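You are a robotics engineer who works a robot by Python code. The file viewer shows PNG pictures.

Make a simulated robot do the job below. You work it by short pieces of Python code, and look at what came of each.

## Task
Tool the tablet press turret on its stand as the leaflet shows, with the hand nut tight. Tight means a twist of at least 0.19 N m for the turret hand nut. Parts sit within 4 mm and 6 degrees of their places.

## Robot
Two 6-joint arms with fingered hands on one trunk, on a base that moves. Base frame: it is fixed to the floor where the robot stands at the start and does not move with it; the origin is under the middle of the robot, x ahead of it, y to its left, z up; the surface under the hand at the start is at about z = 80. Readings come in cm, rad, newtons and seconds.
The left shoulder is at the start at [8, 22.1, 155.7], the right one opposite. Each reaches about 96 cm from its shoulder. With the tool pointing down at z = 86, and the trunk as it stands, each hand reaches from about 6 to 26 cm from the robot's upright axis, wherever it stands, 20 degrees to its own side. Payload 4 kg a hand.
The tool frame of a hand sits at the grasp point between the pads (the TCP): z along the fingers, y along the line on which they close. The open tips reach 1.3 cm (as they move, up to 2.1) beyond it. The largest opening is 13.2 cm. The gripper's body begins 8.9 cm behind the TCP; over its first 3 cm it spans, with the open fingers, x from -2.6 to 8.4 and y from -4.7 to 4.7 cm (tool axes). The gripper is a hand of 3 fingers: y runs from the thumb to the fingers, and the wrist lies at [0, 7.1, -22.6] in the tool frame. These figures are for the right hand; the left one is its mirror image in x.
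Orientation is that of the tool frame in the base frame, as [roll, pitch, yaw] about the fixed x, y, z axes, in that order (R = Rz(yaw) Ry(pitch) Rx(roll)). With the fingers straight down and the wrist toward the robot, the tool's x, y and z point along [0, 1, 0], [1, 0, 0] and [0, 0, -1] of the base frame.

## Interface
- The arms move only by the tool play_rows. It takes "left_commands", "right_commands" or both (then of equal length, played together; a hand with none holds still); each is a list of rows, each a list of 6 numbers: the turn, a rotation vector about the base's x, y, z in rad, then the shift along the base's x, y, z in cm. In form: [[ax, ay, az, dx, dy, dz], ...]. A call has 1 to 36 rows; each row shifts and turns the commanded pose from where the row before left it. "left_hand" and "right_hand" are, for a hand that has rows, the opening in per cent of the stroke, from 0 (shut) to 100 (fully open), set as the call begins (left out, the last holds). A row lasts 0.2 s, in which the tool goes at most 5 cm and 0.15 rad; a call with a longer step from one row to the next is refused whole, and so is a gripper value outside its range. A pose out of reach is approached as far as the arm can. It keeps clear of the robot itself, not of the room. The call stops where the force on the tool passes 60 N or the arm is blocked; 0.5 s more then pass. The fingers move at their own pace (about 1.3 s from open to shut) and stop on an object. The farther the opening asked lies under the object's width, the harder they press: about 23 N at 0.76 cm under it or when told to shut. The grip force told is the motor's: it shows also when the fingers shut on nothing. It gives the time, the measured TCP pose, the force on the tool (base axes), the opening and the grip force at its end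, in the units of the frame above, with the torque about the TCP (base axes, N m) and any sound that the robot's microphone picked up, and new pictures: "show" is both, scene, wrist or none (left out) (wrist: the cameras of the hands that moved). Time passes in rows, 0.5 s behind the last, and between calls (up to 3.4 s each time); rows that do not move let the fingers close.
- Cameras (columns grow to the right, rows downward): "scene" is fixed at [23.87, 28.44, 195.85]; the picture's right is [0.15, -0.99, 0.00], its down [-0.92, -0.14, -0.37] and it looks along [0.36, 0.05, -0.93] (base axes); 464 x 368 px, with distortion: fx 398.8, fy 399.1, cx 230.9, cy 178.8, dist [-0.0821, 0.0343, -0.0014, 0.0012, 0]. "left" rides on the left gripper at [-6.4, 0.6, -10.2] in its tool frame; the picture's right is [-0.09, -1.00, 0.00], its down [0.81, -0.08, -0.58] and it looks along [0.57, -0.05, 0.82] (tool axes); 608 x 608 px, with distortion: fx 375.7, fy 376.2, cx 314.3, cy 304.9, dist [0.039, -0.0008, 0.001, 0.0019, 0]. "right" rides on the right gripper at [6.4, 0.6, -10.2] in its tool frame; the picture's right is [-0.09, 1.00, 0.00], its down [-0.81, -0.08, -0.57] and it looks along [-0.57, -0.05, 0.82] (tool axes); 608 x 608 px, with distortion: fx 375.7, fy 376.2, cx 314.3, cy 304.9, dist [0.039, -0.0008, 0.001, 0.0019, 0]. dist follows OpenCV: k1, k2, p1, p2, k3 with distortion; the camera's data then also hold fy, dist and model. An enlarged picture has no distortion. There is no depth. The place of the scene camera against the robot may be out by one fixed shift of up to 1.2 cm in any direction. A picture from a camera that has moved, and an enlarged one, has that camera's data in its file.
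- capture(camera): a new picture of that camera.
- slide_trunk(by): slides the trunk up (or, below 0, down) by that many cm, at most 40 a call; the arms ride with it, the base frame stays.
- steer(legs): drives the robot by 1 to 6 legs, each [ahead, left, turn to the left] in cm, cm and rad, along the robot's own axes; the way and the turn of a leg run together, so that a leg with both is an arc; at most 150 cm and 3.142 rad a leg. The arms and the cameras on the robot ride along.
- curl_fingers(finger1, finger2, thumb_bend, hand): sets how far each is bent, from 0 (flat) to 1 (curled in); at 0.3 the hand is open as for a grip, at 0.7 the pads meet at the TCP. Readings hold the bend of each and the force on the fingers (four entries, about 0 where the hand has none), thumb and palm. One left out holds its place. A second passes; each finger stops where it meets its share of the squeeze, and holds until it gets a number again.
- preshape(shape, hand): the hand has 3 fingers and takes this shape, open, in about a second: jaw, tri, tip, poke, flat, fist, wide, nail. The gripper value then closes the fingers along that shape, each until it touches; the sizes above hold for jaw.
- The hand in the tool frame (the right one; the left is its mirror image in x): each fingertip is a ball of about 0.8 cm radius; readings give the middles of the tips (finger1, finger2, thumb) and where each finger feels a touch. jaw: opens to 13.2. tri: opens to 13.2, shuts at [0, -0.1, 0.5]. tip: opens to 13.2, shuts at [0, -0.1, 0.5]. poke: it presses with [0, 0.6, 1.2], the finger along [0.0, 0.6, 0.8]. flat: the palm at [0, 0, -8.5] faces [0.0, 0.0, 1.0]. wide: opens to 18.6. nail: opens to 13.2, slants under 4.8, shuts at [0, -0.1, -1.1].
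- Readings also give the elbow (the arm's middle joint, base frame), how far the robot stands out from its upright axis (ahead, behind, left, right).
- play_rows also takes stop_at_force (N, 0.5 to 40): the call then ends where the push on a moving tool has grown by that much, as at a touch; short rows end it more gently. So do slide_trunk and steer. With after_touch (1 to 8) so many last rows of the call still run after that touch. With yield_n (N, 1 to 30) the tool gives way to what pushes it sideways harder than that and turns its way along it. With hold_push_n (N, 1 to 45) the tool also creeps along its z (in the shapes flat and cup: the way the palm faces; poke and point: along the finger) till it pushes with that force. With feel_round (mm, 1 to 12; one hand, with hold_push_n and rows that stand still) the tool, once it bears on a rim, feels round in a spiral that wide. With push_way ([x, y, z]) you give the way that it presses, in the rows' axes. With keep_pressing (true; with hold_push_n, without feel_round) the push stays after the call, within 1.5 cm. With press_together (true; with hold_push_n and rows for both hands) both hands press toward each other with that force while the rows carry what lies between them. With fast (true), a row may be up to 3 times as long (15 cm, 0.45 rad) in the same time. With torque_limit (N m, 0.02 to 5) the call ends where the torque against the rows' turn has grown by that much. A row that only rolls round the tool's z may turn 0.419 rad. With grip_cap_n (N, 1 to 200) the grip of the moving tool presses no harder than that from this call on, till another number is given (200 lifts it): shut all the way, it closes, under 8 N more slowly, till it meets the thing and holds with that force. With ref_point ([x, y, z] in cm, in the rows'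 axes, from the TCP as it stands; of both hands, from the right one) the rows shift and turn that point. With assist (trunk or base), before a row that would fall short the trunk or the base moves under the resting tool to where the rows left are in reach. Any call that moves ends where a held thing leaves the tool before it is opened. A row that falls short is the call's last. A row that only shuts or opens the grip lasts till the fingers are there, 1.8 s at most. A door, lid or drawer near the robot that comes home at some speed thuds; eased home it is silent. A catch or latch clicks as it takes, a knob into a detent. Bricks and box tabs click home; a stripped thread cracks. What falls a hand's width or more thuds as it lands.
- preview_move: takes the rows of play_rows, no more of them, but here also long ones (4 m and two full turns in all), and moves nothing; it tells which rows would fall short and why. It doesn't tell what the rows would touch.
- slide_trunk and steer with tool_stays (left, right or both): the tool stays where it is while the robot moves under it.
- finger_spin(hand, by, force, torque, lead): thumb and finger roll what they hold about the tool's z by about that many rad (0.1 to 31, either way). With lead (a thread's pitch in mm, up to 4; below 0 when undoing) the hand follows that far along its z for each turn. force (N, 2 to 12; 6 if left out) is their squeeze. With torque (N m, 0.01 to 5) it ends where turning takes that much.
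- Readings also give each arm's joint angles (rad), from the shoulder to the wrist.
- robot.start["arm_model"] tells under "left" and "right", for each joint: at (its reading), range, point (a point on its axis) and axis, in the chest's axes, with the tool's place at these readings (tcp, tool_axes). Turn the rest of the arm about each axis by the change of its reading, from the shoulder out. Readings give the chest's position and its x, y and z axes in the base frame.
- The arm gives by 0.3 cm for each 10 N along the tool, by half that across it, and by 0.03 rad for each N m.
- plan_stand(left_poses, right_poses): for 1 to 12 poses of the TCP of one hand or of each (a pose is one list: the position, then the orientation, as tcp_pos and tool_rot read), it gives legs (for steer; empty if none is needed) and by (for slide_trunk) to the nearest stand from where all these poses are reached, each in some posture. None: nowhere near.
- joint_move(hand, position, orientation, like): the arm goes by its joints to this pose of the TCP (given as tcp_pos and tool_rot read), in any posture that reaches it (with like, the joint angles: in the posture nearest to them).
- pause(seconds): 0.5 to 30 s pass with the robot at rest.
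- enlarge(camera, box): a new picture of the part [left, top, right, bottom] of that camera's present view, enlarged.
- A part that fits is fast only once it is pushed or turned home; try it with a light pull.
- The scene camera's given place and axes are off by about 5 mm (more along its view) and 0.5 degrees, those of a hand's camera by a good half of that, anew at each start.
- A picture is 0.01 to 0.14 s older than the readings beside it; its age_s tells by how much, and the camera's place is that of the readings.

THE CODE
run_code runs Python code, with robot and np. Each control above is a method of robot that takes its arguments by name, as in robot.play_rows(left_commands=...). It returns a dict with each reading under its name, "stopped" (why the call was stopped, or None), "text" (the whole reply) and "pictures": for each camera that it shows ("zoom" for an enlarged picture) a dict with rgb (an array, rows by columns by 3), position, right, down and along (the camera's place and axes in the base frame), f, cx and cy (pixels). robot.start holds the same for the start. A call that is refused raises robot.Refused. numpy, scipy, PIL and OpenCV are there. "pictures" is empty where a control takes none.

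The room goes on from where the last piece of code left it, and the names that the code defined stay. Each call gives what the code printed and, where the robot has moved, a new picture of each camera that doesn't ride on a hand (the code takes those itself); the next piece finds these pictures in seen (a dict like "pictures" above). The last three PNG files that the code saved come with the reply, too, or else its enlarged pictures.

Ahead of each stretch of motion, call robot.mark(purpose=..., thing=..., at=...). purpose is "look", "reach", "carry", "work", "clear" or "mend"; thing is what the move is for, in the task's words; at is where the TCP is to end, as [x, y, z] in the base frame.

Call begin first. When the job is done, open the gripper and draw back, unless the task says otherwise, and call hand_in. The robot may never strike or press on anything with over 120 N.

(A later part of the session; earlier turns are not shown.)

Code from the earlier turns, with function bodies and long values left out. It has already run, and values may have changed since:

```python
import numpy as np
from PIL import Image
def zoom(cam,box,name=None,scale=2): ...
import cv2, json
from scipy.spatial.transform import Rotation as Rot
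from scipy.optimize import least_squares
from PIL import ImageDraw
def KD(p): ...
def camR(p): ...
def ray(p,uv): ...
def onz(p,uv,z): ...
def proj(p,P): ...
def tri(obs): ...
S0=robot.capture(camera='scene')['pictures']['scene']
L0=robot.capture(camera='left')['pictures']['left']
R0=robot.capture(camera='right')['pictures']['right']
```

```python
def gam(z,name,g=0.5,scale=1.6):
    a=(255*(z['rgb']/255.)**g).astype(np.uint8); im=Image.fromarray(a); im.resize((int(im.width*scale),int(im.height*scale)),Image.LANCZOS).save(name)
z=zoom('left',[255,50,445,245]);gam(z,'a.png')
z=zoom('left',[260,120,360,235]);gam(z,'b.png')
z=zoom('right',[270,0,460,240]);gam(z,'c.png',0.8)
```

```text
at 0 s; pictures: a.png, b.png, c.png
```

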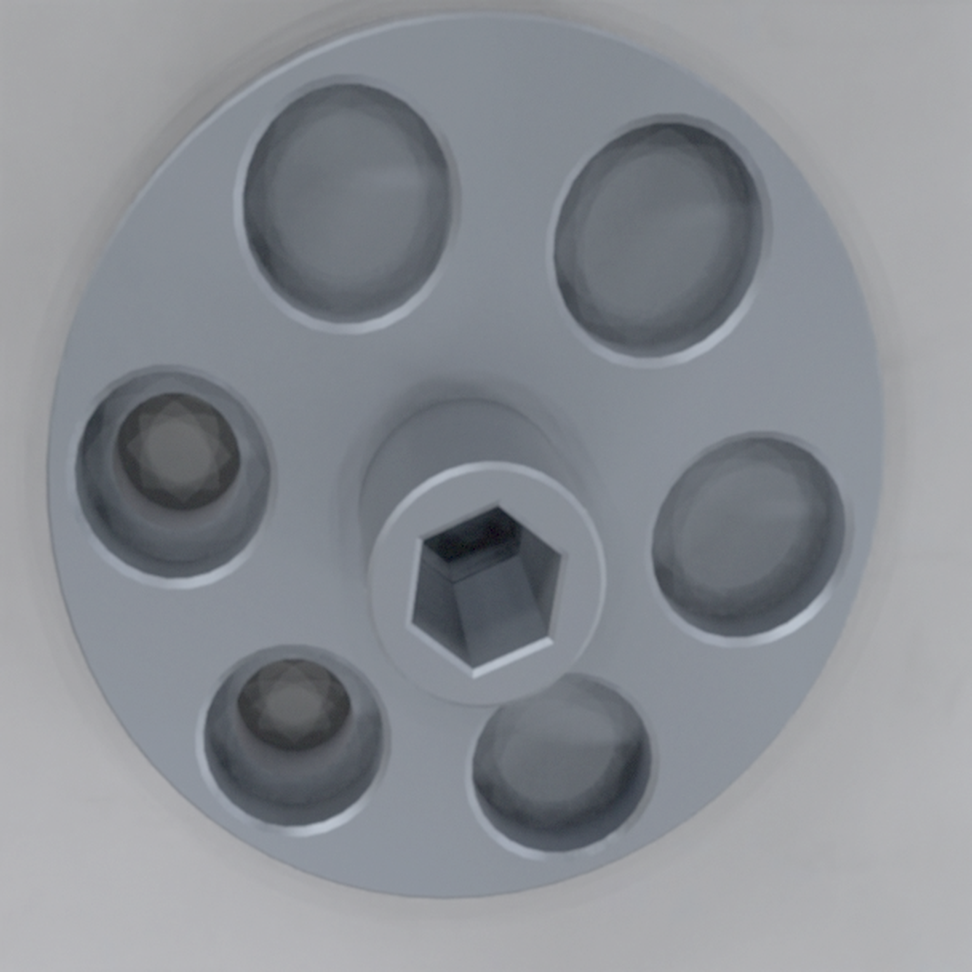

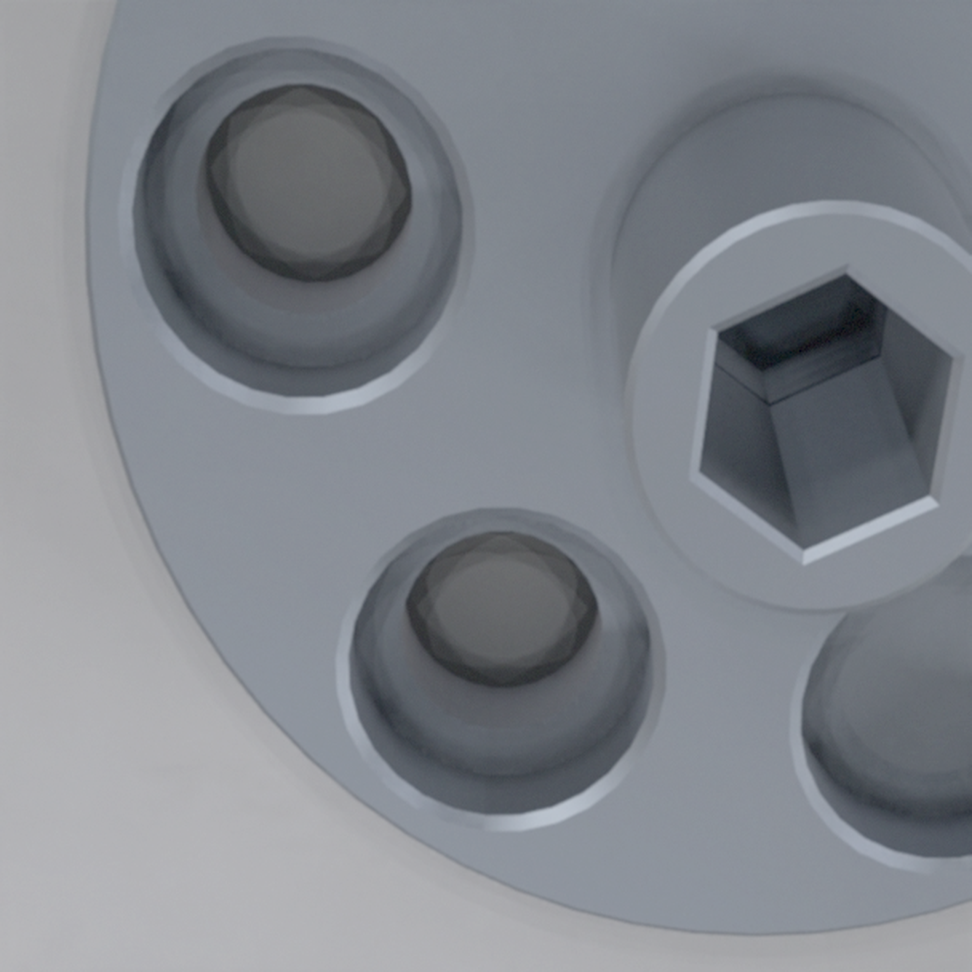

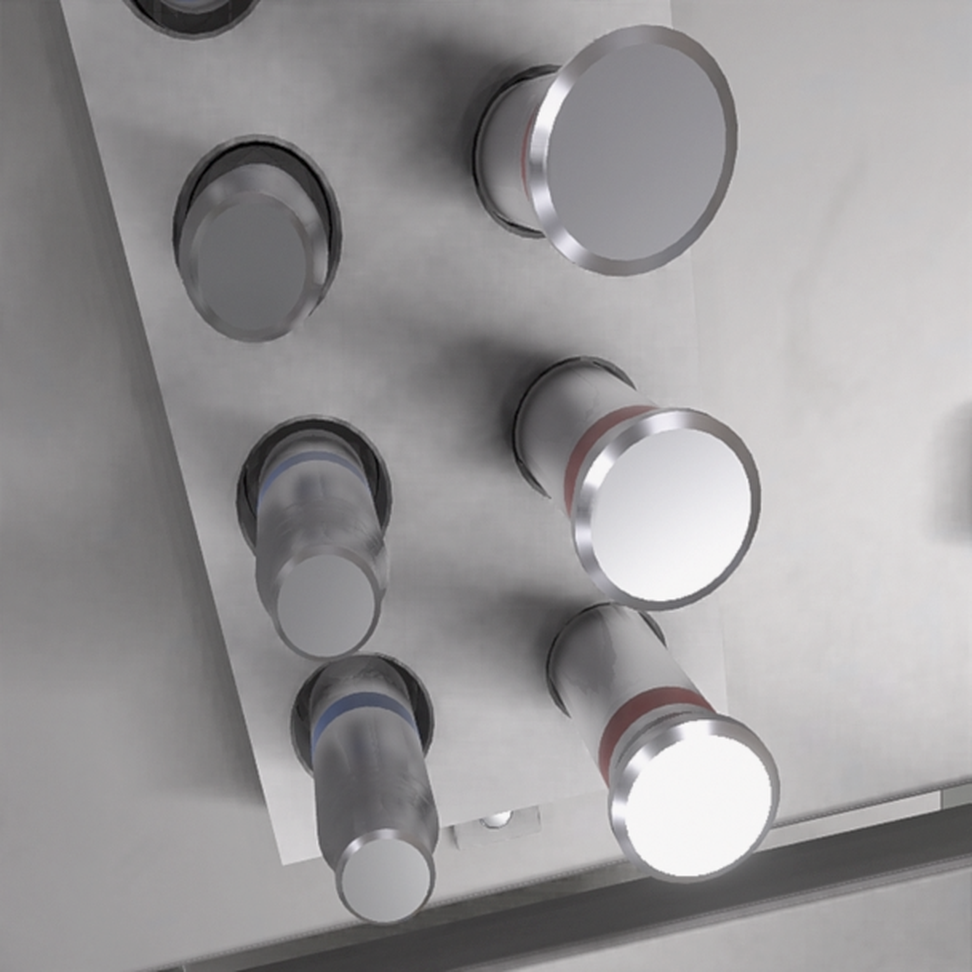

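```python
import time
AM=robot.start['arm_model']
def fk(hand,q,allp=False):
    m=AM[hand]; R=np.eye(3); t=np.zeros(3); pts=[]
    for i in range(7):
        pt=np.array(m['point'][i]); pts.append(R@pt+t)
        if i==2: continue
        ax=np.array(m['axis'][i]); ax/=np.linalg.norm(ax)
        Ri=Rot.from_rotvec(ax*(q[i]-m['at'][i])).as_matrix()
        t=R@(pt-Ri@pt)+t; R=R@Ri
    P=R@np.array(m['tcp'])+t; Rt=R@np.array(m['tool_axes']).T
    return (P,Rt,np.array(pts)) if allp else (P,Rt)
def Rz(a): return Rot.from_rotvec([0,0,a]).as_matrix()
def Rdown(yaw): return Rot.from_euler('xyz',[np.pi,0,yaw]).as_matrix()
def ik(hand,P,R,stand,q0):
    # stand=(x,y,heading,chest z)
    Rb=Rz(stand[2]); c=np.array([stand[0],stand[1],stand[3]])+Rb@np.array([0.77,0.44,0])
    Pc=Rb.T@(np.array(P)-c); Rc=Rb.T@R
    idx=[0,1,3,4,5,6]; rg=np.array(AM[hand]['range'])[idx]
    def f(x):
        q=np.zeros(7);q[idx]=x; p,r=fk(hand,q); return np.r_[p-Pc,20*Rot.from_matrix(r@Rc.T).as_rotvec()]
    s=least_squares(f,np.clip(np.array(q0)[idx],rg[:,0]+1e-3,rg[:,1]-1e-3),bounds=(rg[:,0],rg[:,1]),max_nfev=60)
    q=np.zeros(7);q[idx]=s.x; return q,np.linalg.norm(s.fun)
qR=np.array(robot.start['right_joint angles']); qL=np.array(robot.start['left_joint angles'])
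print(fk('right',qR,True))
for stand in [(10,25,0.148,140),(10,25,0.148,130)]:
  for name,P in [('rack',(65,5,92)),('turret',(57,36,92)),('turret hi',(57,36,118)),('teal',(86,15,84))]:
    print(stand,name)
    for sgn in (1,-1):
      q=qR.copy(); q[3]=1.0
      for d in np.arange(0,3.2,0.524):
        q,e=ik('right',P,Rdown(np.pi/2+sgn*d),stand,q); print('  ',round(np.degrees(sgn*d)),q,round(e,2))
```

```text
(array([ 67.3  ,  -4.523, -42.278]), array([[ 0.001,  1.   ,  0.006],
       [ 1.   , -0.001,  0.002],
       [ 0.002,  0.006, -1.   ]]), array([[  7.36 , -22.4  ,  10.36 ],
       [  7.4  , -22.38 ,  -0.   ],
       [ 17.75 , -19.619,  -3.428],
       [ 43.03 , -12.895,  -7.813],
       [ 52.419, -10.395, -14.115],
       [ 74.247,  -4.582, -19.68 ],
       [ 69.775,  -4.57 , -25.059]]))
(10, 25, 0.148, 140) rack
   0 [ 0.139  1.056  0.     0.035  0.004 -2.007  0.012] 11.11
   30 [ 0.086  1.063  0.     0.035 -0.312 -2.007 -0.519] 10.9
   60 [ 0.007  1.071  0.     0.035 -0.564 -2.005 -0.914] 11.55
   90 [-0.036  1.063  0.     0.035 -0.714 -1.807 -1.321] 13.57
   120 [-0.044  1.062  0.     0.035 -0.732 -1.565 -1.748] 15.93
   150 [ 0.007  1.076  0.     0.035 -0.534 -1.304 -2.307] 18.05
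   180 [ 0.097  1.089  0.     0.035 -0.12  -1.158 -3.002] 19.05
   0 [ 0.139  1.056  0.     0.035  0.004 -2.007  0.012] 11.11
   -30 [ 0.193  1.064  0.     0.035  0.319 -2.007  0.539] 10.9
   -60 [ 0.272  1.072  0.     0.035  0.568 -1.998  0.932] 11.63
   -90 [ 0.313  1.064  0.     0.035  0.712 -1.798  1.338] 13.68
   -120 [ 0.319  1.064  0.     0.035  0.723 -1.554  1.769] 16.04
   -150 [ 0.265  1.078  0.     0.035  0.513 -1.294  2.338] 18.13
   -180 [ 0.184  1.089  0.     0.035  0.122 -1.157  3.002] 19.1
(10, 25, 0.148, 140) turret
   0 [-0.51   0.246  0.     1.62   0.546 -2.007  0.987] 8.52
   30 [-0.563  0.175  0.     1.659  0.174 -2.007  0.304] 11.97
   60 [-0.597  0.188  0.     1.651 -0.276 -2.007 -0.486] 11.46
   90 [-0.656  0.263  0.     1.612 -0.606 -2.007 -1.117] 7.29
   120 [-0.713  0.314  0.     1.612 -0.749 -2.007 -1.563] 1.24
   150 [-0.722  0.244  0.     1.727 -0.7   -1.769 -1.967] 0.0
   180 [-0.686  0.161  0.     1.839 -0.495 -1.5   -2.404] 0.0
   0 [-0.51   0.246  0.     1.62   0.546 -2.007  0.987] 8.52
   -30 [-0.449  0.305  0.     1.608  0.731 -2.007  1.467] 2.76
   -60 [-0.426  0.266  0.     1.696  0.728 -1.839  1.87 ] 0.0
   -90 [-0.452  0.179  0.     1.816  0.559 -1.558  2.293] 0.0
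   -120 [-0.521  0.121  0.     1.89   0.245 -1.359  2.795] 0.0
   -150 [-0.489  0.086  0.     1.914  0.129 -1.28   3.002] 6.02
   -180 [-0.342 -0.023  0.     1.949  0.277 -1.091  3.002] 15.41
(10, 25, 0.148, 140) turret hi
   0 [-0.335  0.457  0.     2.008  1.347 -2.007  1.789] 17.64
   30 [-0.525  0.11   0.     2.285  0.396 -2.007  0.515] 23.24
   60 [-0.688  0.195  0.     2.224 -0.736 -2.007 -0.913] 22.45
   90 [-0.819  0.474  0.     1.999 -1.341 -2.007 -1.875] 16.07
   120 [-0.814  0.518  0.     2.003 -1.214 -2.007 -2.174] 9.91
   150 [-0.776  0.542  0.     2.053 -0.963 -2.007 -2.463] 5.04
   180 [-0.704  0.552  0.     2.123 -0.599 -2.007 -2.757] 2.01
   0 [-0.335  0.457  0.     2.008  1.347 -2.007  1.789] 17.64
   -30 [-0.332  0.51   0.     1.997  1.258 -2.007  2.106] 11.28
   -60 [-0.362  0.538  0.     2.038  1.036 -2.007  2.393] 6.04
   -90 [-0.427  0.551  0.     2.107  0.696 -2.007  2.688] 2.55
   -120 [-0.516  0.554  0.     2.162  0.275 -2.007  2.973] 0.92
   -150 [-0.67   0.559  0.     2.169 -0.282 -2.007  3.002] 5.19
   -180 [-0.78   0.595  0.     2.132 -0.765 -2.007  3.002] 11.14
(10, 25, 0.148, 140) teal
   0 [ 0.003  1.021  0.     0.211  0.094 -1.738  0.136] 5.09
   30 [-0.045  1.019  0.     0.211 -0.216 -1.716 -0.306] 4.9
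   60 [-0.087  1.009  0.     0.211 -0.487 -1.593 -0.727] 3.76
   90 [-0.113  0.995  0.     0.211 -0.678 -1.391 -1.119] 1.9
   120 [-0.117  1.065  0.     0.035 -0.795 -1.06  -1.442] 0.12
   150 [-0.091  1.058  0.     0.035 -0.722 -0.769 -1.936] 2.16
   180 [-0.033  1.058  0.     0.035 -0.246 -0.532 -2.788] 3.32
   0 [ 0.003  1.021  0.     0.211  0.094 -1.738  0.136] 5.09
   -30 [ 0.048  1.014  0.     0.211  0.386 -1.652  0.568] 4.3
   -60 [ 0.082  1.001  0.     0.211  0.611 -1.477  0.969] 2.68
   -90 [ 0.095  0.987  0.     0.211  0.74  -1.239  1.359] 0.54
   -120 [ 0.081  1.061  0.     0.035  0.777 -0.884  1.722] 1.44
   -150 [ 0.035  1.058  0.     0.035  0.493 -0.602  2.395] 3.02
   -180 [ 0.038  1.05   0.     0.035  0.206 -0.495  3.002] 4.92
(10, 25, 0.148, 130) rack
   0 [ 0.138  1.165  0.     0.035  0.006 -2.007  0.018] 17.32
   30 [ 0.12   1.182  0.     0.035 -0.349 -2.007 -0.715] 16.3
   60 [ 0.052  1.2    0.     0.035 -0.587 -2.007 -1.148] 15.16
   90 [-0.02   1.208  0.     0.035 -0.734 -1.987 -1.471] 16.21
   120 [-0.024  1.214  0.     0.035 -0.705 -1.747 -1.903] 18.54
   150 [ 0.025  1.233  0.     0.035 -0.476 -1.514 -2.434] 20.55
   180 [ 0.096  1.245  0.     0.035 -0.117 -1.398 -3.002] 21.5
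   0 [ 0.138  1.165  0.     0.035  0.006 -2.007  0.018] 17.32
   -30 [ 0.157  1.183  0.     0.035  0.356 -2.007  0.737] 16.24
   -60 [ 0.226  1.201  0.     0.035  0.59  -2.007  1.163] 15.16
   -90 [ 0.296  1.209  0.     0.035  0.731 -1.977  1.489] 16.32
   -120 [ 0.298  1.216  0.     0.035  0.695 -1.736  1.923] 18.64
   -150 [ 0.245  1.234  0.     0.035  0.455 -1.505  2.462] 20.62
   -180 [ 0.183  1.244  0.     0.035  0.117 -1.398  3.002] 21.55
(10, 25, 0.148, 130) turret
   0 [-0.494  0.207  0.     1.907  0.673 -2.007  1.161] 12.8
   30 [-0.562  0.087  0.     1.981  0.215 -2.007  0.358] 16.57
   60 [-0.6    0.109  0.     1.969 -0.341 -2.007 -0.573] 16.02
   90 [-0.674  0.237  0.     1.887 -0.739 -2.007 -1.306] 11.47
   120 [-0.721  0.324  0.     1.848 -0.848 -2.007 -1.772] 5.24
   150 [-0.722  0.355  0.     1.885 -0.755 -1.97  -2.153] 0.0
   180 [-0.686  0.281  0.     1.998 -0.502 -1.745 -2.538] 0.0
   0 [-0.494  0.207  0.     1.907  0.673 -2.007  1.161] 12.8
   -30 [-0.437  0.308  0.     1.851  0.844 -2.007  1.675] 6.76
   -60 [-0.425  0.363  0.     1.862  0.796 -2.007  2.065] 0.53
   -90 [-0.453  0.296  0.     1.975  0.574 -1.792  2.442] 0.0
   -120 [-0.521  0.245  0.     2.051  0.24  -1.636  2.863] 0.0
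   -150 [-0.545  0.226  0.     2.073  0.013 -1.595  3.002] 6.44
   -180 [-0.599  0.303  0.     2.042 -0.272 -1.732  3.002] 15.62
(10, 25, 0.148, 130) turret hi
   0 [-0.561  1.642  0.     0.035  0.624 -2.007  1.387] 21.68
   30 [-0.614  1.608  0.     0.035  0.314 -2.007  0.765] 25.98
   60 [-0.544  1.619  0.     0.035 -0.418 -2.007 -0.977] 25.04
   90 [-0.603  1.647  0.     0.035 -0.663 -2.007 -1.48 ] 20.65
   120 [-0.654  1.663  0.     0.035 -0.745 -2.007 -1.803] 17.48
   150 [-0.683  1.681  0.     0.035 -0.716 -2.007 -2.097] 17.11
   180 [-0.664  1.703  0.     0.035 -0.514 -1.89  -2.481] 18.81
   0 [-0.561  1.642  0.     0.035  0.624 -2.007  1.387] 21.68
   -30 [-0.507  1.66   0.     0.035  0.737 -2.007  1.732] 18.03
   -60 [-0.472  1.676  0.     0.035  0.735 -2.007  2.025] 16.93
   -90 [-0.476  1.697  0.     0.035  0.583 -1.932  2.377] 18.42
   -120 [-0.53   1.716  0.     0.035  0.25  -1.792  2.836] 19.73
   -150 [-0.539  1.72   0.     0.035  0.043 -1.764  3.002] 21.11
   -180 [-0.523  1.721  0.     0.035 -0.088 -1.787  3.002] 25.8
(10, 25, 0.148, 130) teal
   0 [ 0.003  1.152  0.     0.211  0.1   -1.956  0.154] 2.66
   30 [-0.047  1.15   0.     0.211 -0.228 -1.933 -0.346] 2.46
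   60 [-0.09   1.142  0.     0.211 -0.502 -1.8   -0.812] 1.25
   90 [-0.117  1.215  0.     0.035 -0.673 -1.511 -1.176] 0.53
   120 [-0.121  1.208  0.     0.035 -0.731 -1.259 -1.594] 2.85
   150 [-0.094  1.208  0.     0.035 -0.604 -0.989 -2.112] 4.97
   180 [-0.034  1.212  0.     0.035 -0.181 -0.796 -2.867] 6.16
   0 [ 0.003  1.152  0.     0.211  0.1   -1.956  0.154] 2.66
   -30 [ 0.05   1.146  0.     0.211  0.403 -1.862  0.638] 1.82
   -60 [ 0.085  1.136  0.     0.211  0.616 -1.678  1.075] 0.1
   -90 [ 0.098  1.21   0.     0.035  0.722 -1.361  1.427] 1.96
   -120 [ 0.084  1.207  0.     0.035  0.677 -1.092  1.892] 4.23
   -150 [ 0.036  1.211  0.     0.035  0.379 -0.849  2.542] 5.86
   -180 [ 0.043  1.206  0.     0.035  0.183 -0.768  3.002] 7.57
at 0 s; pictures: none, as the robot has not moved
```

```python
def grid(z,name,scale=2.2,step=50,g=1.0):
    a=(255*(z['rgb']/255.)**g).astype(np.uint8); im=Image.fromarray(a); im=im.resize((int(im.width*scale),int(im.height*scale)),Image.LANCZOS); d=ImageDraw.Draw(im)
    for x in range(0,a.shape[1],step):
        d.line([((x+.5)*scale,0),((x+.5)*scale,10)],fill=(255,255,0)); d.text((x*scale+3,10),str(x),fill=(255,255,0))
    for y in range(0,a.shape[0],step):
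        d.line([(0,(y+.5)*scale),(10,(y+.5)*scale)],fill=(255,255,0)); d.text((12,y*scale),str(y),fill=(255,255,0))
    im.save(name); return im
ZT=zoom('scene',[180,175,262,245]); grid(ZT,'a.png',2.5,g=0.8)
ZR1=zoom('scene',[268,150,340,215]); grid(ZR1,'b.png',2.5)
ZR2=zoom('scene',[325,150,397,215]); grid(ZR2,'c.png',2.5)
print(ZT['rgb'].shape,ZT['f'],ZR1['f'])
```

```text
(374, 464, 3) 2122.8 2281.4
at 0 s; pictures: a.png, b.png, c.png
```

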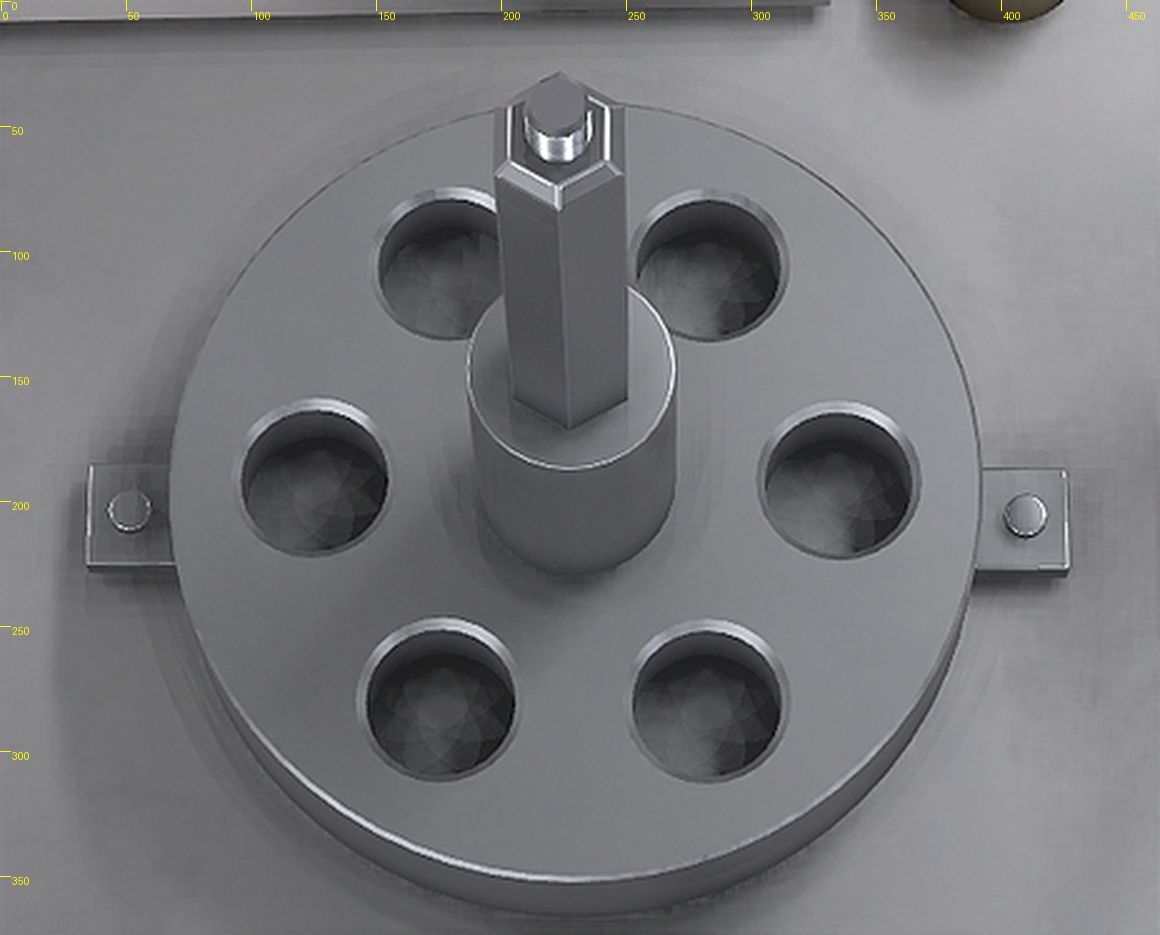

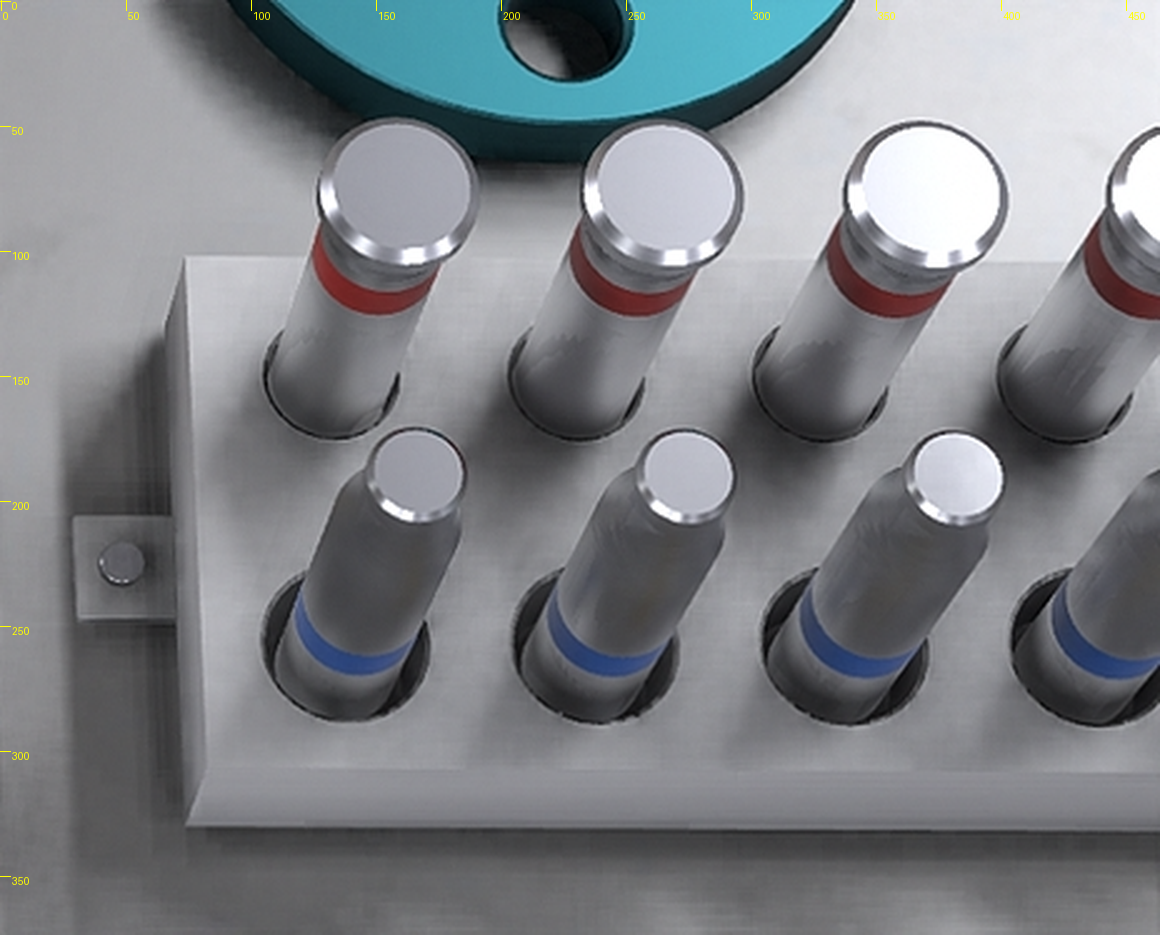

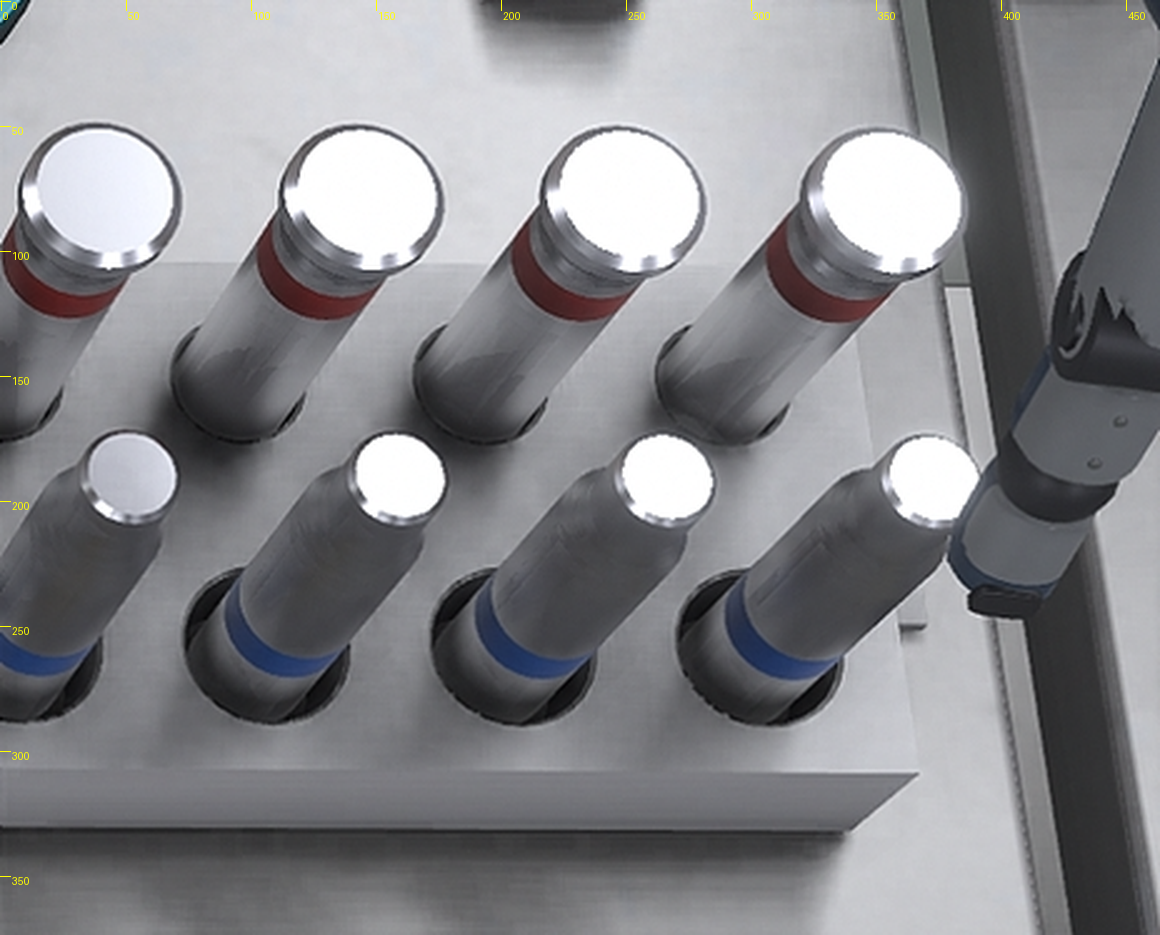

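```python
def U(x,y,s=2.5): return ((x+.5)/s-.5,(y+.5)/s-.5)
def hgt(p,uv,xy):
    d=ray(p,uv)[0]; o=np.array(p['position']); t=((np.array(xy[:2])-o[:2])@d[:2])/(d[:2]@d[:2]); P=o+t*d; return P
# base: bottom front edge on the table, top front edge
bf=onz(ZT,U(578,915),80); print('bottom front',bf,'top',hgt(ZT,U(577,880),bf))
zt=hgt(ZT,U(577,880),bf)[2]
H=[onz(ZT,U(*u),zt) for u in [(314,477),(448,263),(709,265),(839,480),(708,700),(441,700)]]
C=np.mean(H,0); print(np.array(H),C,[np.linalg.norm(h-C) for h in H],[np.degrees(np.arctan2(*(h-C)[1::-1])) for h in H])
def dia(p,u1,u2,z): return np.linalg.norm(onz(p,U(*u1),z)-onz(p,U(*u2),z))
print('base d',dia(ZT,(170,490),(982,490),zt),'hole',dia(ZT,(366,703),(516,703),zt),dia(ZT,(357,700),(523,700),zt))
print('hole floor',hgt(ZT,U(441,668),onz(ZT,U(441,631),zt-0.2)))
for n,u in [('collar',(572,368)),('hex top edge',(561,141)),('hex top',(559,133)),('stud top',(556,107))]:
    print(n,hgt(ZT,U(*u),C))
print('collar d',dia(ZT,(468,368),(676,368),89.5),'hex af',dia(ZT,(496,176),(625,176),100),'stud',dia(ZT,(526,107),(587,107),102))
rb=onz(ZR2,U(850,831),80); rt=hgt(ZR2,U(918,773),rb); print('rack',rb,rt)
zr=rt[2]
for p,uh,ut in [(ZR1,(346,645),(416,471)),(ZR1,(596,646),(686,472)),(ZR1,(845,647),(955,474)),(ZR2,(267,646),(400,475)),(ZR2,(514,647),(666,476)),(ZR2,(761,647),(932,477)),
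   (ZR1,(331,378),(399,185)),(ZR1,(577,379),(664,187)),(ZR1,(820,380),(928,189)),(ZR2,(237,381),(364,191)),(ZR2,(480,382),(626,193)),(ZR2,(722,383),(886,195))]:
    h=onz(p,U(*uh),zr); print(h,hgt(p,U(*ut),h))
print('rack hole',dia(ZR1,(513,646),(680,646),zr),dia(ZR1,(509,379),(645,379),zr),'tip',dia(ZR1,(637,476),(736,476),92),'head',dia(ZR1,(581,195),(745,195),93),'barrel',dia(ZR1,(548,610),(670,640),85))
```

```text
bottom front [48.514 35.152 80.   ] top [48.53  35.094 83.434]
[[56.569 42.258 83.434]
 [61.942 40.165 83.434]
 [62.763 34.369 83.434]
 [58.22  30.784 83.434]
 [52.864 32.903 83.434]
 [52.004 38.641 83.434]] [57.394 36.52  83.434] [np.float64(5.79673285522538), np.float64(5.828351868684369), np.float64(5.784206220904689), np.float64(5.795080333366212), np.float64(5.796128265721634), np.float64(5.792191097436159)] [np.float64(98.17796167892105), np.float64(38.70762656404595), np.float64(-21.832789062918916), np.float64(-81.80239832915677), np.float64(-141.39307122400083), np.float64(158.51837288905037)]
base d 17.912446874136627 hole 3.2588064866556032 3.6071823955251294
hole floor [53.532 39.055 80.226]
collar [57.415 36.429 91.218]
hex top edge [ 57.444  36.305 104.538]
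hex top [ 57.438  36.33  104.959]
stud top [ 57.434  36.347 106.291]
collar d 4.379398846130576 hex af 2.4826503079999283 stud 1.1553630335206673
rack [ 66.501 -11.315  80.   ] [ 66.5   -11.316  84.014]
[65.055 17.496 84.014] [65.055 17.496 94.081]
[65.803 12.362 84.014] [65.812 12.386 94.052]
[66.547  7.25  84.014] [66.563  7.283 93.981]
[67.294  2.15  84.014] [67.288  2.139 94.015]
[68.037 -2.953 84.014] [68.047 -2.939 93.967]
[68.803 -8.055 84.014] [68.82  -8.033 93.888]
[70.963 18.384 84.014] [70.961 18.373 94.089]
[71.712 13.239 84.014] [71.715 13.25  94.024]
[72.451  8.158 84.014] [72.448  8.15  94.   ]
[73.19   3.071 84.014] [73.191  3.073 94.002]
[73.934 -2.043 84.014] [73.939 -2.033 93.944]
[74.674 -7.134 84.014] [74.691 -7.11  93.87 ]
rack hole 3.465924275455918 2.8749896682661054 tip 1.9303463166429173 head 3.2296810906541413 barrel 2.5531294152692388
at 0 s; pictures: none, as the robot has not moved
```

```python
def wrap(a): return (a+np.pi)%(2*np.pi)-np.pi
def rotv(ax,a): return Rot.from_rotvec(np.array(ax)/np.linalg.norm(ax)*a).as_matrix()
def rod(k,a):
    K=np.array([[0,-k[2],k[1]],[k[2],0,-k[0]],[-k[1],k[0],0]]); return np.eye(3)+np.sin(a)*K+(1-np.cos(a))*K@K
class Arm:
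    def __init__(s,hand):
        m=AM[hand]; s.hand=hand; s.at=np.array(m['at']); s.rg=np.array(m['range']); pt=np.array(m['point']); s.ax=np.array(m['axis'],float)
        for i in range(7):
            if i!=2: s.ax[i]/=np.linalg.norm(s.ax[i])
        s.S=pt[1]; s.E=pt[3]; s.W=pt[5]; s.Rt=np.array(m['tool_axes']).T
        u,_,vt=np.linalg.svd(s.Rt); s.Rt=u@vt
        s.Wt=s.Rt.T@(s.W-np.array(m['tcp']))
        d=s.W-s.S; s.az0=np.arctan2(d[1],d[0]); h=np.array([np.cos(s.az0),np.sin(s.az0),0])
        e=s.E-s.S; f=s.W-s.E; s.l1=np.linalg.norm(e); s.l2=np.linalg.norm(f)
        s.a1=np.arctan2(e[2],e@h); s.a2=np.arctan2(f[2],f@h)
        s.sg0=np.sign(s.ax[0][2])
    def solve(s,P,R,stand):
        Rb=Rz(stand[2]); c=np.array([stand[0],stand[1],stand[3]])+Rb@np.array([0.77,0.44,0])
        Pc=Rb.T@(np.array(P)-c); Rc=Rb.T@R; W=Pc+Rc@s.Wt; d=W-s.S; r=np.hypot(d[0],d[1]); L=np.linalg.norm(d)
        if L>s.l1+s.l2: return None
        q=np.zeros(7); q[0]=s.at[0]+s.sg0*wrap(np.arctan2(d[1],d[0])-s.az0)
        g=np.arccos(np.clip((L*L-s.l1**2-s.l2**2)/(2*s.l1*s.l2),-1,1))
        a1=np.arctan2(d[2],r)-np.arctan2(s.l2*np.sin(g),s.l1+s.l2*np.cos(g))
        q[1]=s.at[1]+a1-s.a1; q[3]=s.at[3]+g-(s.a2-s.a1)
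        R3=rod(s.ax[0],q[0]-s.at[0])@rod(s.ax[1],q[1]-s.at[1])@rod(s.ax[3],q[3]-s.at[3])
        M=R3.T@Rc@s.Rt.T
        # zero the wrist bend so that axes 5 and 7 coincide
        a,b=s.ax[4],s.ax[5]; M0=M@rod(b,s.at[5]); c7=rod(b,-s.at[5])@s.ax[6]; sg=np.sign(c7@a)
        B=np.c_[np.cross(b,a),b,a]; N=B.T@M0@B
        out=[]
        for sb in(-1,1):
            be=sb*np.arccos(np.clip(N[2,2],-1,1)); al=np.arctan2(sb*N[1,2],sb*N[0,2]); ga=np.arctan2(sb*N[2,1],-sb*N[2,0])
            qq=q.copy(); qq[4]=wrap(s.at[4]+al); qq[5]=be; qq[6]=wrap(s.at[6]+sg*ga); out.append(qq)
        return out
    def margin(s,q):
        i=[0,1,3,4,5,6]; return np.min(np.minimum(q[i]-s.rg[i,0],s.rg[i,1]-q[i]))
ARM={h:Arm(h) for h in('left','right')}
for h,P,q in(('right',robot.start['right_tcp_pos'],qR),('left',robot.start['left_tcp_pos'],qL)):
    A=ARM[h]; print(A.l1,A.l2,A.Wt,A.a1,A.a2); sol=A.solve(P,Rdown(np.pi/2),(-0.03,-0.13,0,155.4)); print(q,sol)
    sol=A.solve((50,0,95),Rdown(0.3),(0,0,0,150)); print(sol,[fk(h,x) for x in sol])
def yawmap(h,P,stand,k=0):
    s=''
    for a in range(-180,180,10):
        yaw=np.radians(a)+(np.pi if h=='left' else 0)   # a = direction of the camera side
        sol=ARM[h].solve(P,Rdown(yaw),stand)
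        m=-1 if sol is None else ARM[h].margin(sol[k])
        s+='#' if m>0.15 else('+' if m>0.03 else '.')
    return s
print(' '*22+'-180     -90      0        90')
for stand in[(5,25,0.148,155),(5,25,0.148,145),(12,25,0.148,150)]:
  print(stand)
  for n,P in[('turret92',(57,36,92)),('turret100',(57,36,100)),('turret118',(57,36,118)),('rackL',(65,17,92)),('rackR',(69,-8,92)),('teal',(86,15,84)),('nut',(87,-5,81.5)),('die4',(53,-12,81.3)),('die1',(57,55,81.3)),('dtab',(50,70,87))]:
    print('%-10s'%n,'R',yawmap('right',P,stand),' L',yawmap('left',P,stand))
```

```text
37.68978243503138 34.41517252608215 [ -0.003   7.075 -22.558] -0.20900155768592604 -0.35182910645532206
[-0.26   1.257  0.     0.068  0.183 -1.998  0.278] None
[array([-0.333,  0.225,  0.   ,  1.546,  0.705, -1.706,  1.728]), array([-0.333,  0.225,  0.   ,  1.546, -2.437,  1.706, -1.414])] [(array([ 49.226,  -0.441, -55.004]), array([[ 0.955,  0.296, -0.   ],
       [ 0.295, -0.955,  0.   ],
       [-0.   , -0.   , -1.   ]])), (array([ 49.243,  -0.436, -55.002]), array([[ 0.955,  0.296,  0.   ],
       [ 0.296, -0.955, -0.   ],
       [ 0.   ,  0.   , -1.   ]]))]
37.68654667119289 34.40696877087547 [  0.      7.069 -22.564] -0.32938125901448567 -0.21527851555629218
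[ 0.73   1.136  0.     0.325 -0.482 -1.974 -0.803] None
[array([-0.583,  0.399,  0.   ,  1.291, -0.524, -2.198, -0.891]), array([-0.583,  0.399,  0.   ,  1.291,  2.618,  2.198,  2.251])] [(array([ 49.254,  -0.288, -55.103]), array([[ 0.955,  0.296,  0.   ],
       [ 0.296, -0.955, -0.   ],
       [-0.   ,  0.   , -1.   ]])), (array([ 49.24 ,  -0.293, -55.111]), array([[ 0.955,  0.296, -0.   ],
       [ 0.296, -0.955,  0.   ],
       [-0.   , -0.   , -1.   ]]))]
                      -180     -90      0        90
(5, 25, 0.148, 155)
turret92   R ############+.############++++++++++  L ##++........++###########..#########
turret100  R ..+#########+.+########++...........  L +..............+#########..#########
turret118  R ......+####+..+####++...............  L ...................+####+..+####+...
rackL      R ##########..###########+++......+++#  L ...................#####.#####......
rackR      R #######+.#############........######  L ....................................
teal       R ....................................  L ....................................
nut        R ....................................  L ....................................
die4       R ######+.############################  L ....................................
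die1       R ....................................  L ####.............###########.#######
dtab       R ....................................  L ########++++++++#############+.#####
(5, 25, 0.148, 145)
turret92   R ..++########..+########+............  L +...............+########..########+
turret100  R ....+#######..+######+..............  L .................+######+..+######+.
turret118  R ........++++...+++..................  L ......................+++...++......
rackL      R ++########..########++..............  L ..............#########+.+#########.
rackR      R #######..+########++.............+##  L ....................................
teal       R ....................................  L ....................................
nut        R ....................................  L ....................................
die4       R ######..##########+............+####  L ....................................
die1       R ...........###.###..................  L ####++........++###########+.#######
dtab       R ....................................  L ####++.............+#########+.+####
(12, 25, 0.148, 150)
turret92   R ..++#########..#########+...........  L +..............+#########..########+
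turret100  R ....++######+..#######+.............  L .................+######+..#######+.
turret118  R ........+++#...+#++.................  L .....................+++...+++......
rackL      R +#########..#########+..............  L ##.........############+.###########
rackR      R #######..#########++............++##  L ....................................
teal       R .......###.##.......................  L ....................................
nut        R ....................................  L ....................................
die4       R ######.############+.........++#####  L ....................................
die1       R ...........###+.###.................  L #####+++.....+++############.#######
dtab       R ....................................  L #####++............+##########.+####
at 0 s; pictures: none, as the robot has not moved
```

```python
C0=np.array([57.4,36.0]); HA=np.radians([98.4,38.4,-21.6,-81.6,-141.6,158.4])
def Rcam(h,a): return Rdown(a+(np.pi if h=='left' else 0))
def mg(h,P,a,stand):
    sol=ARM[h].solve(P,Rcam(h,a),stand)
    if sol is None: return -1
    q=sol[0]; return min(ARM[h].margin(q),(q[3]-0.211-0.2))
def best(h,xy,zs,angs,stand):
    b=(-9,0)
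    for a in angs:
        m=min(mg(h,(xy[0],xy[1],z),a,stand) for z in zs)
        if m>b[0]: b=(m,a)
    return b
allA=np.radians(np.arange(-180,180,20))
def hole(i): return C0+5.8*np.array([np.cos(HA[i]),np.sin(HA[i])])
def evalstand(x,y,th,verbose=False):
    out={}
    def op(name,hs,xy,zs,angs,trs):
        r=max([(best(h,xy,zs,angs,(x,y,th,t))+(h,t)) for h in hs for t in trs]); out[name]=r
    o=np.radians([-28,0,28])
    for i in range(6): op('low%d'%i,['left','right'],hole(i),[90.5,101],HA[i]+o,[153])
    for i in range(6): op('up%d'%i,['right'],hole(i),[106,118],np.r_[HA[i]+o,HA[i]+o+np.pi],[158])
    op('rackL',['left'],(65.8,12),[90.5,97],allA,[153]); op('rackR',['right'],(68.8,-9),[90.5,97],allA,[153])
    op('redR',['right'],(74.7,-8),[93,100],allA,[158])
    op('teal',['right'],(86.5,14),[84.5],allA,[140]); op('nut',['right'],(88,-6.5),[82],allA,[138])
    op('dtab',['left'],C0,[98,115],allA,[158])
    if verbose:
        for k,v in out.items(): print(k,round(v[0],2),round(np.degrees(v[1])),v[2],v[3])
    return min(v[0] for v in out.values())
t=time.time(); res=[]
for x in(4,8,12,16):
  for y in(8,14,20,26):
    for th in(-0.1,0.15,0.4):
        res.append((round(evalstand(x,y,th),3),x,y,th))
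res.sort(reverse=True); print(res[:12],time.time()-t); evalstand(*res[0][1:],verbose=True)
zoom('scene',[365,50,464,200],'a.png',2.5); zoom('scene',[0,60,100,215],'b.png',2.5)
```

```text
[(np.float64(0.281), 12, 14, 0.15), (np.float64(0.277), 8, 8, 0.4), (np.float64(0.24), 16, 8, 0.15), (np.float64(0.232), 12, 8, 0.15), (np.float64(0.223), 8, 14, 0.4), (np.float64(0.222), 16, 14, 0.15), (np.float64(0.216), 12, 8, 0.4), (np.float64(0.213), 12, 14, 0.4), (np.float64(0.211), 16, 20, 0.15), (np.float64(0.201), 12, 20, 0.15), (np.float64(0.198), 8, 20, 0.15), (np.float64(0.193), 16, 14, -0.1)] 7.0501439571380615
low0 0.46 126 left 153
low1 0.47 38 left 153
low2 0.62 6 right 153
low3 0.6 -82 right 153
low4 0.28 -114 right 153
low5 0.46 130 left 153
up0 0.41 278 right 158
up1 0.41 10 right 158
up2 0.35 6 right 158
up3 0.36 -82 right 158
up4 0.28 10 right 158
up5 0.39 366 right 158
rackL 0.75 20 left 153
rackR 0.64 -140 right 153
redR 0.72 -140 right 158
teal 0.42 -100 right 140
nut 0.52 -120 right 138
dtab 0.38 120 left 158
at 0 s; pictures: a.png, b.png
```

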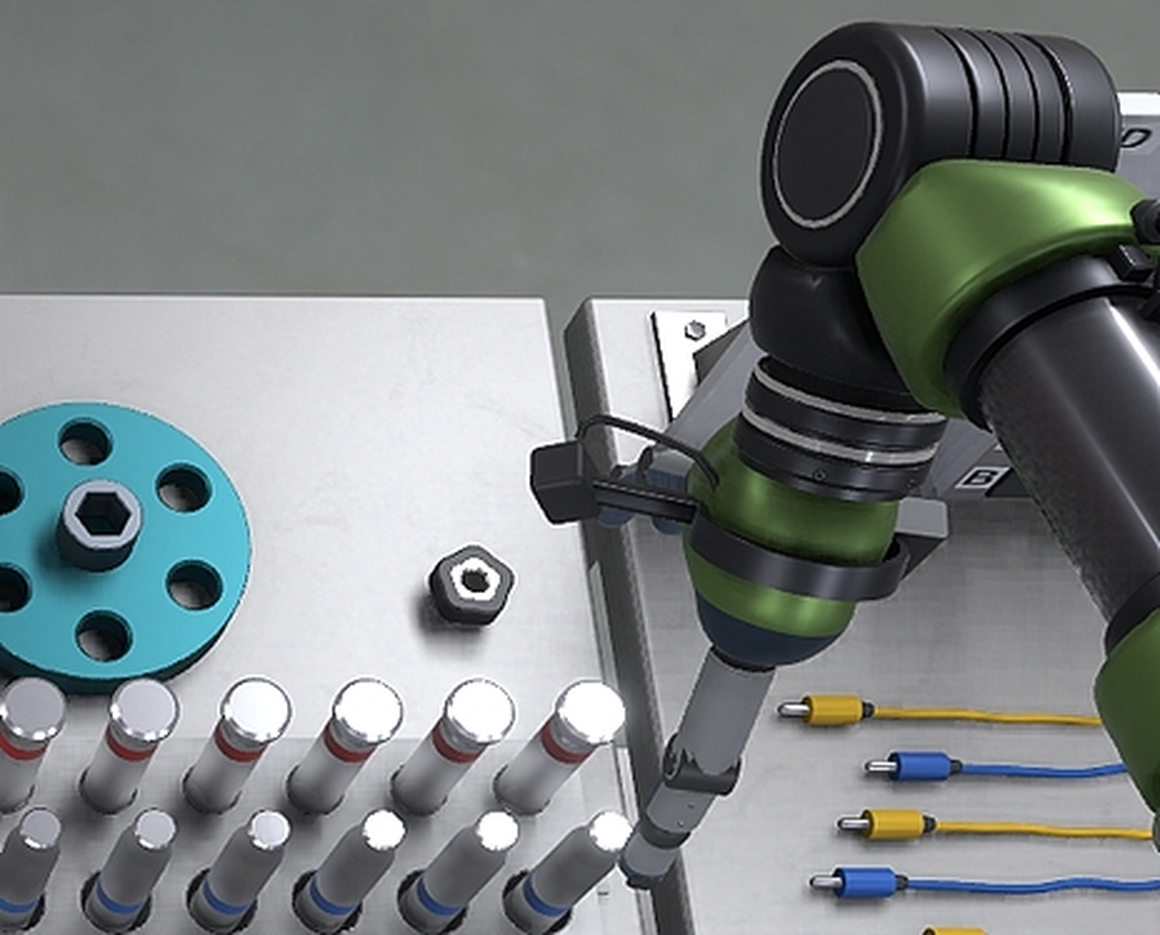

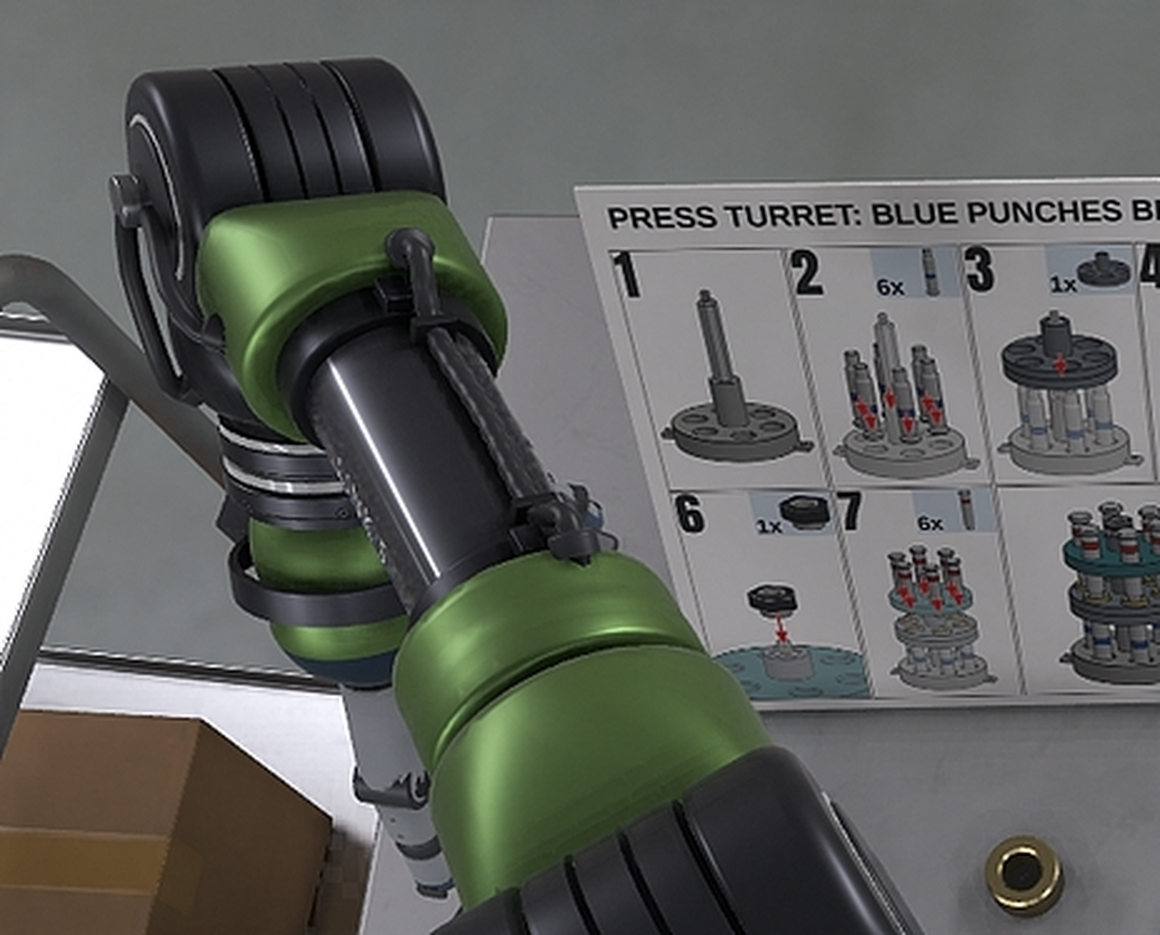

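```python
import pickle
ST=dict(robot.start)
def upd(r):
    for k,v in r.items():
        if k not in('pictures',): ST[k]=v
    return r
def tcp(h): return np.array(ST[h+'_tcp_pos'],float)
def trot(h): return Rot.from_euler('xyz',ST[h+'_tool_rot']).as_matrix()
def tag(p,cam):
    p=dict(p); p['cam']=cam
    if cam!='scene': p['Rt']=trot(cam); p['tcp']=tcp(cam)
    return p
def cap(cam):
    r=robot.capture(camera=cam); upd(r); return tag(r['pictures'][cam],cam)
CAL={'left':np.zeros(6),'right':np.zeros(6),'scene':np.zeros(6)}
def cal(p,c=None):
    c=CAL[p['cam']] if c is None else c; q=dict(p)
    R=Rot.from_rotvec(c[3:]).as_matrix()@camR(p); q['right'],q['down'],q['along']=R
    q['position']=np.array(p['position'])+(c[:3] if p['cam']=='scene' else p['Rt']@c[:3]); return q
def shot(cam,P,rad,full=None):
    full=full or cap(cam); f=cal(full); P=np.array(P,float)
    pts=np.array([P+rad*np.array([np.cos(a),np.sin(a),0]) for a in np.arange(0,6.28,0.4)]); uv=proj(f,pts)
    H,W=full['rgb'].shape[:2]; lo=uv.min(0); hi=uv.max(0); c=(lo+hi)/2; hw=np.maximum((hi-lo)/2,[W/12,H/12])
    box=[max(0,c[0]-hw[0]),max(0,c[1]-hw[1]),min(W,c[0]+hw[0]),min(H,c[1]+hw[1])]
    r=robot.enlarge(camera=cam,box=[int(round(b)) for b in box]); upd(r); return tag(r['pictures']['zoom'],cam)
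print(robot.capture(camera='right')['text'][:400])
S0=cap('scene');L0=cap('left');R0=cap('right')
PIC={}
PIC['s_tur']=tag(ZT,'scene');PIC['s_r1']=tag(ZR1,'scene');PIC['s_r2']=tag(ZR2,'scene')
PIC['s_teal']=shot('scene',(86.4,15,82),9.5,S0); PIC['s_nut']=shot('scene',(86.9,-5,82),4,S0)
for i,P in enumerate([(56.6,55,82),(72.7,28.5,82),(54.9,10.4,82),(52.9,-11.2,82)]): PIC['s_die%d'%i]=shot('scene',P,4,S0)
PIC['r0_rack']=tag(zoom('right',[270,0,460,240]),'right'); PIC['r0_nut']=shot('right',(88.2,-6.7,82),4,R0); PIC['r0_die']=shot('right',(53.5,-13.4,82),4,R0)
PIC['l0_dt']=shot('left',(49.7,69.8,83),9.5,L0)
# leaflet
bl=onz(S0,(105.5,178),80);br=onz(S0,(240.5,175.5),80);print(bl,br,np.linalg.norm(bl-br))
for z in(90,95,100,105,110):
    a=onz(S0,(85,89.3),z);b=onz(S0,(240.6,86.6),z);print(z,a,b,np.linalg.norm(a-b))
print('leaf corner from left cam',onz(L0,(203,158),80))
print('table corner',onz(L0,(449,279),80),onz(S0,(41,268),80))
for z in(80,90,100):print('trolley rail',z,onz(L0,(300,463),z),onz(L0,(370,455),z))
grid(PIC['r0_nut'],'a.png',1.5);grid(PIC['r0_die'],'b.png',1.5);grid(PIC['s_teal'],'c.png',2.5)
```

```text
taken
[63.613 74.409 80.   ] [70.777 32.432 80.   ] 42.58488719190918
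90 [88.67  85.153 90.   ] [96.672 36.272 90.   ] 49.531902954638475
95 [85.609 82.474 95.   ] [93.233 35.902 95.   ] 47.192181511339534
100 [ 82.548  79.795 100.   ] [ 89.794  35.532 100.   ] 44.85246006804061
105 [ 79.487  77.116 105.   ] [ 86.355  35.162 105.   ] 42.512738624741665
110 [ 76.426  74.437 110.   ] [ 82.916  34.792 110.   ] 40.173017181442724
leaf corner from left cam [64.91  73.623 80.   ]
table corner [33.389 86.139 80.   ] [33.13  86.156 80.   ]
trolley rail 80 [ 50.067 130.269  80.   ] [ 36.799 126.262  80.   ]
trolley rail 90 [ 50.909 114.438  90.   ] [ 40.709 111.358  90.   ]
trolley rail 100 [ 51.752  98.607 100.   ] [ 44.619  96.453 100.   ]
at 0 s; pictures: a.png, b.png, c.png
```

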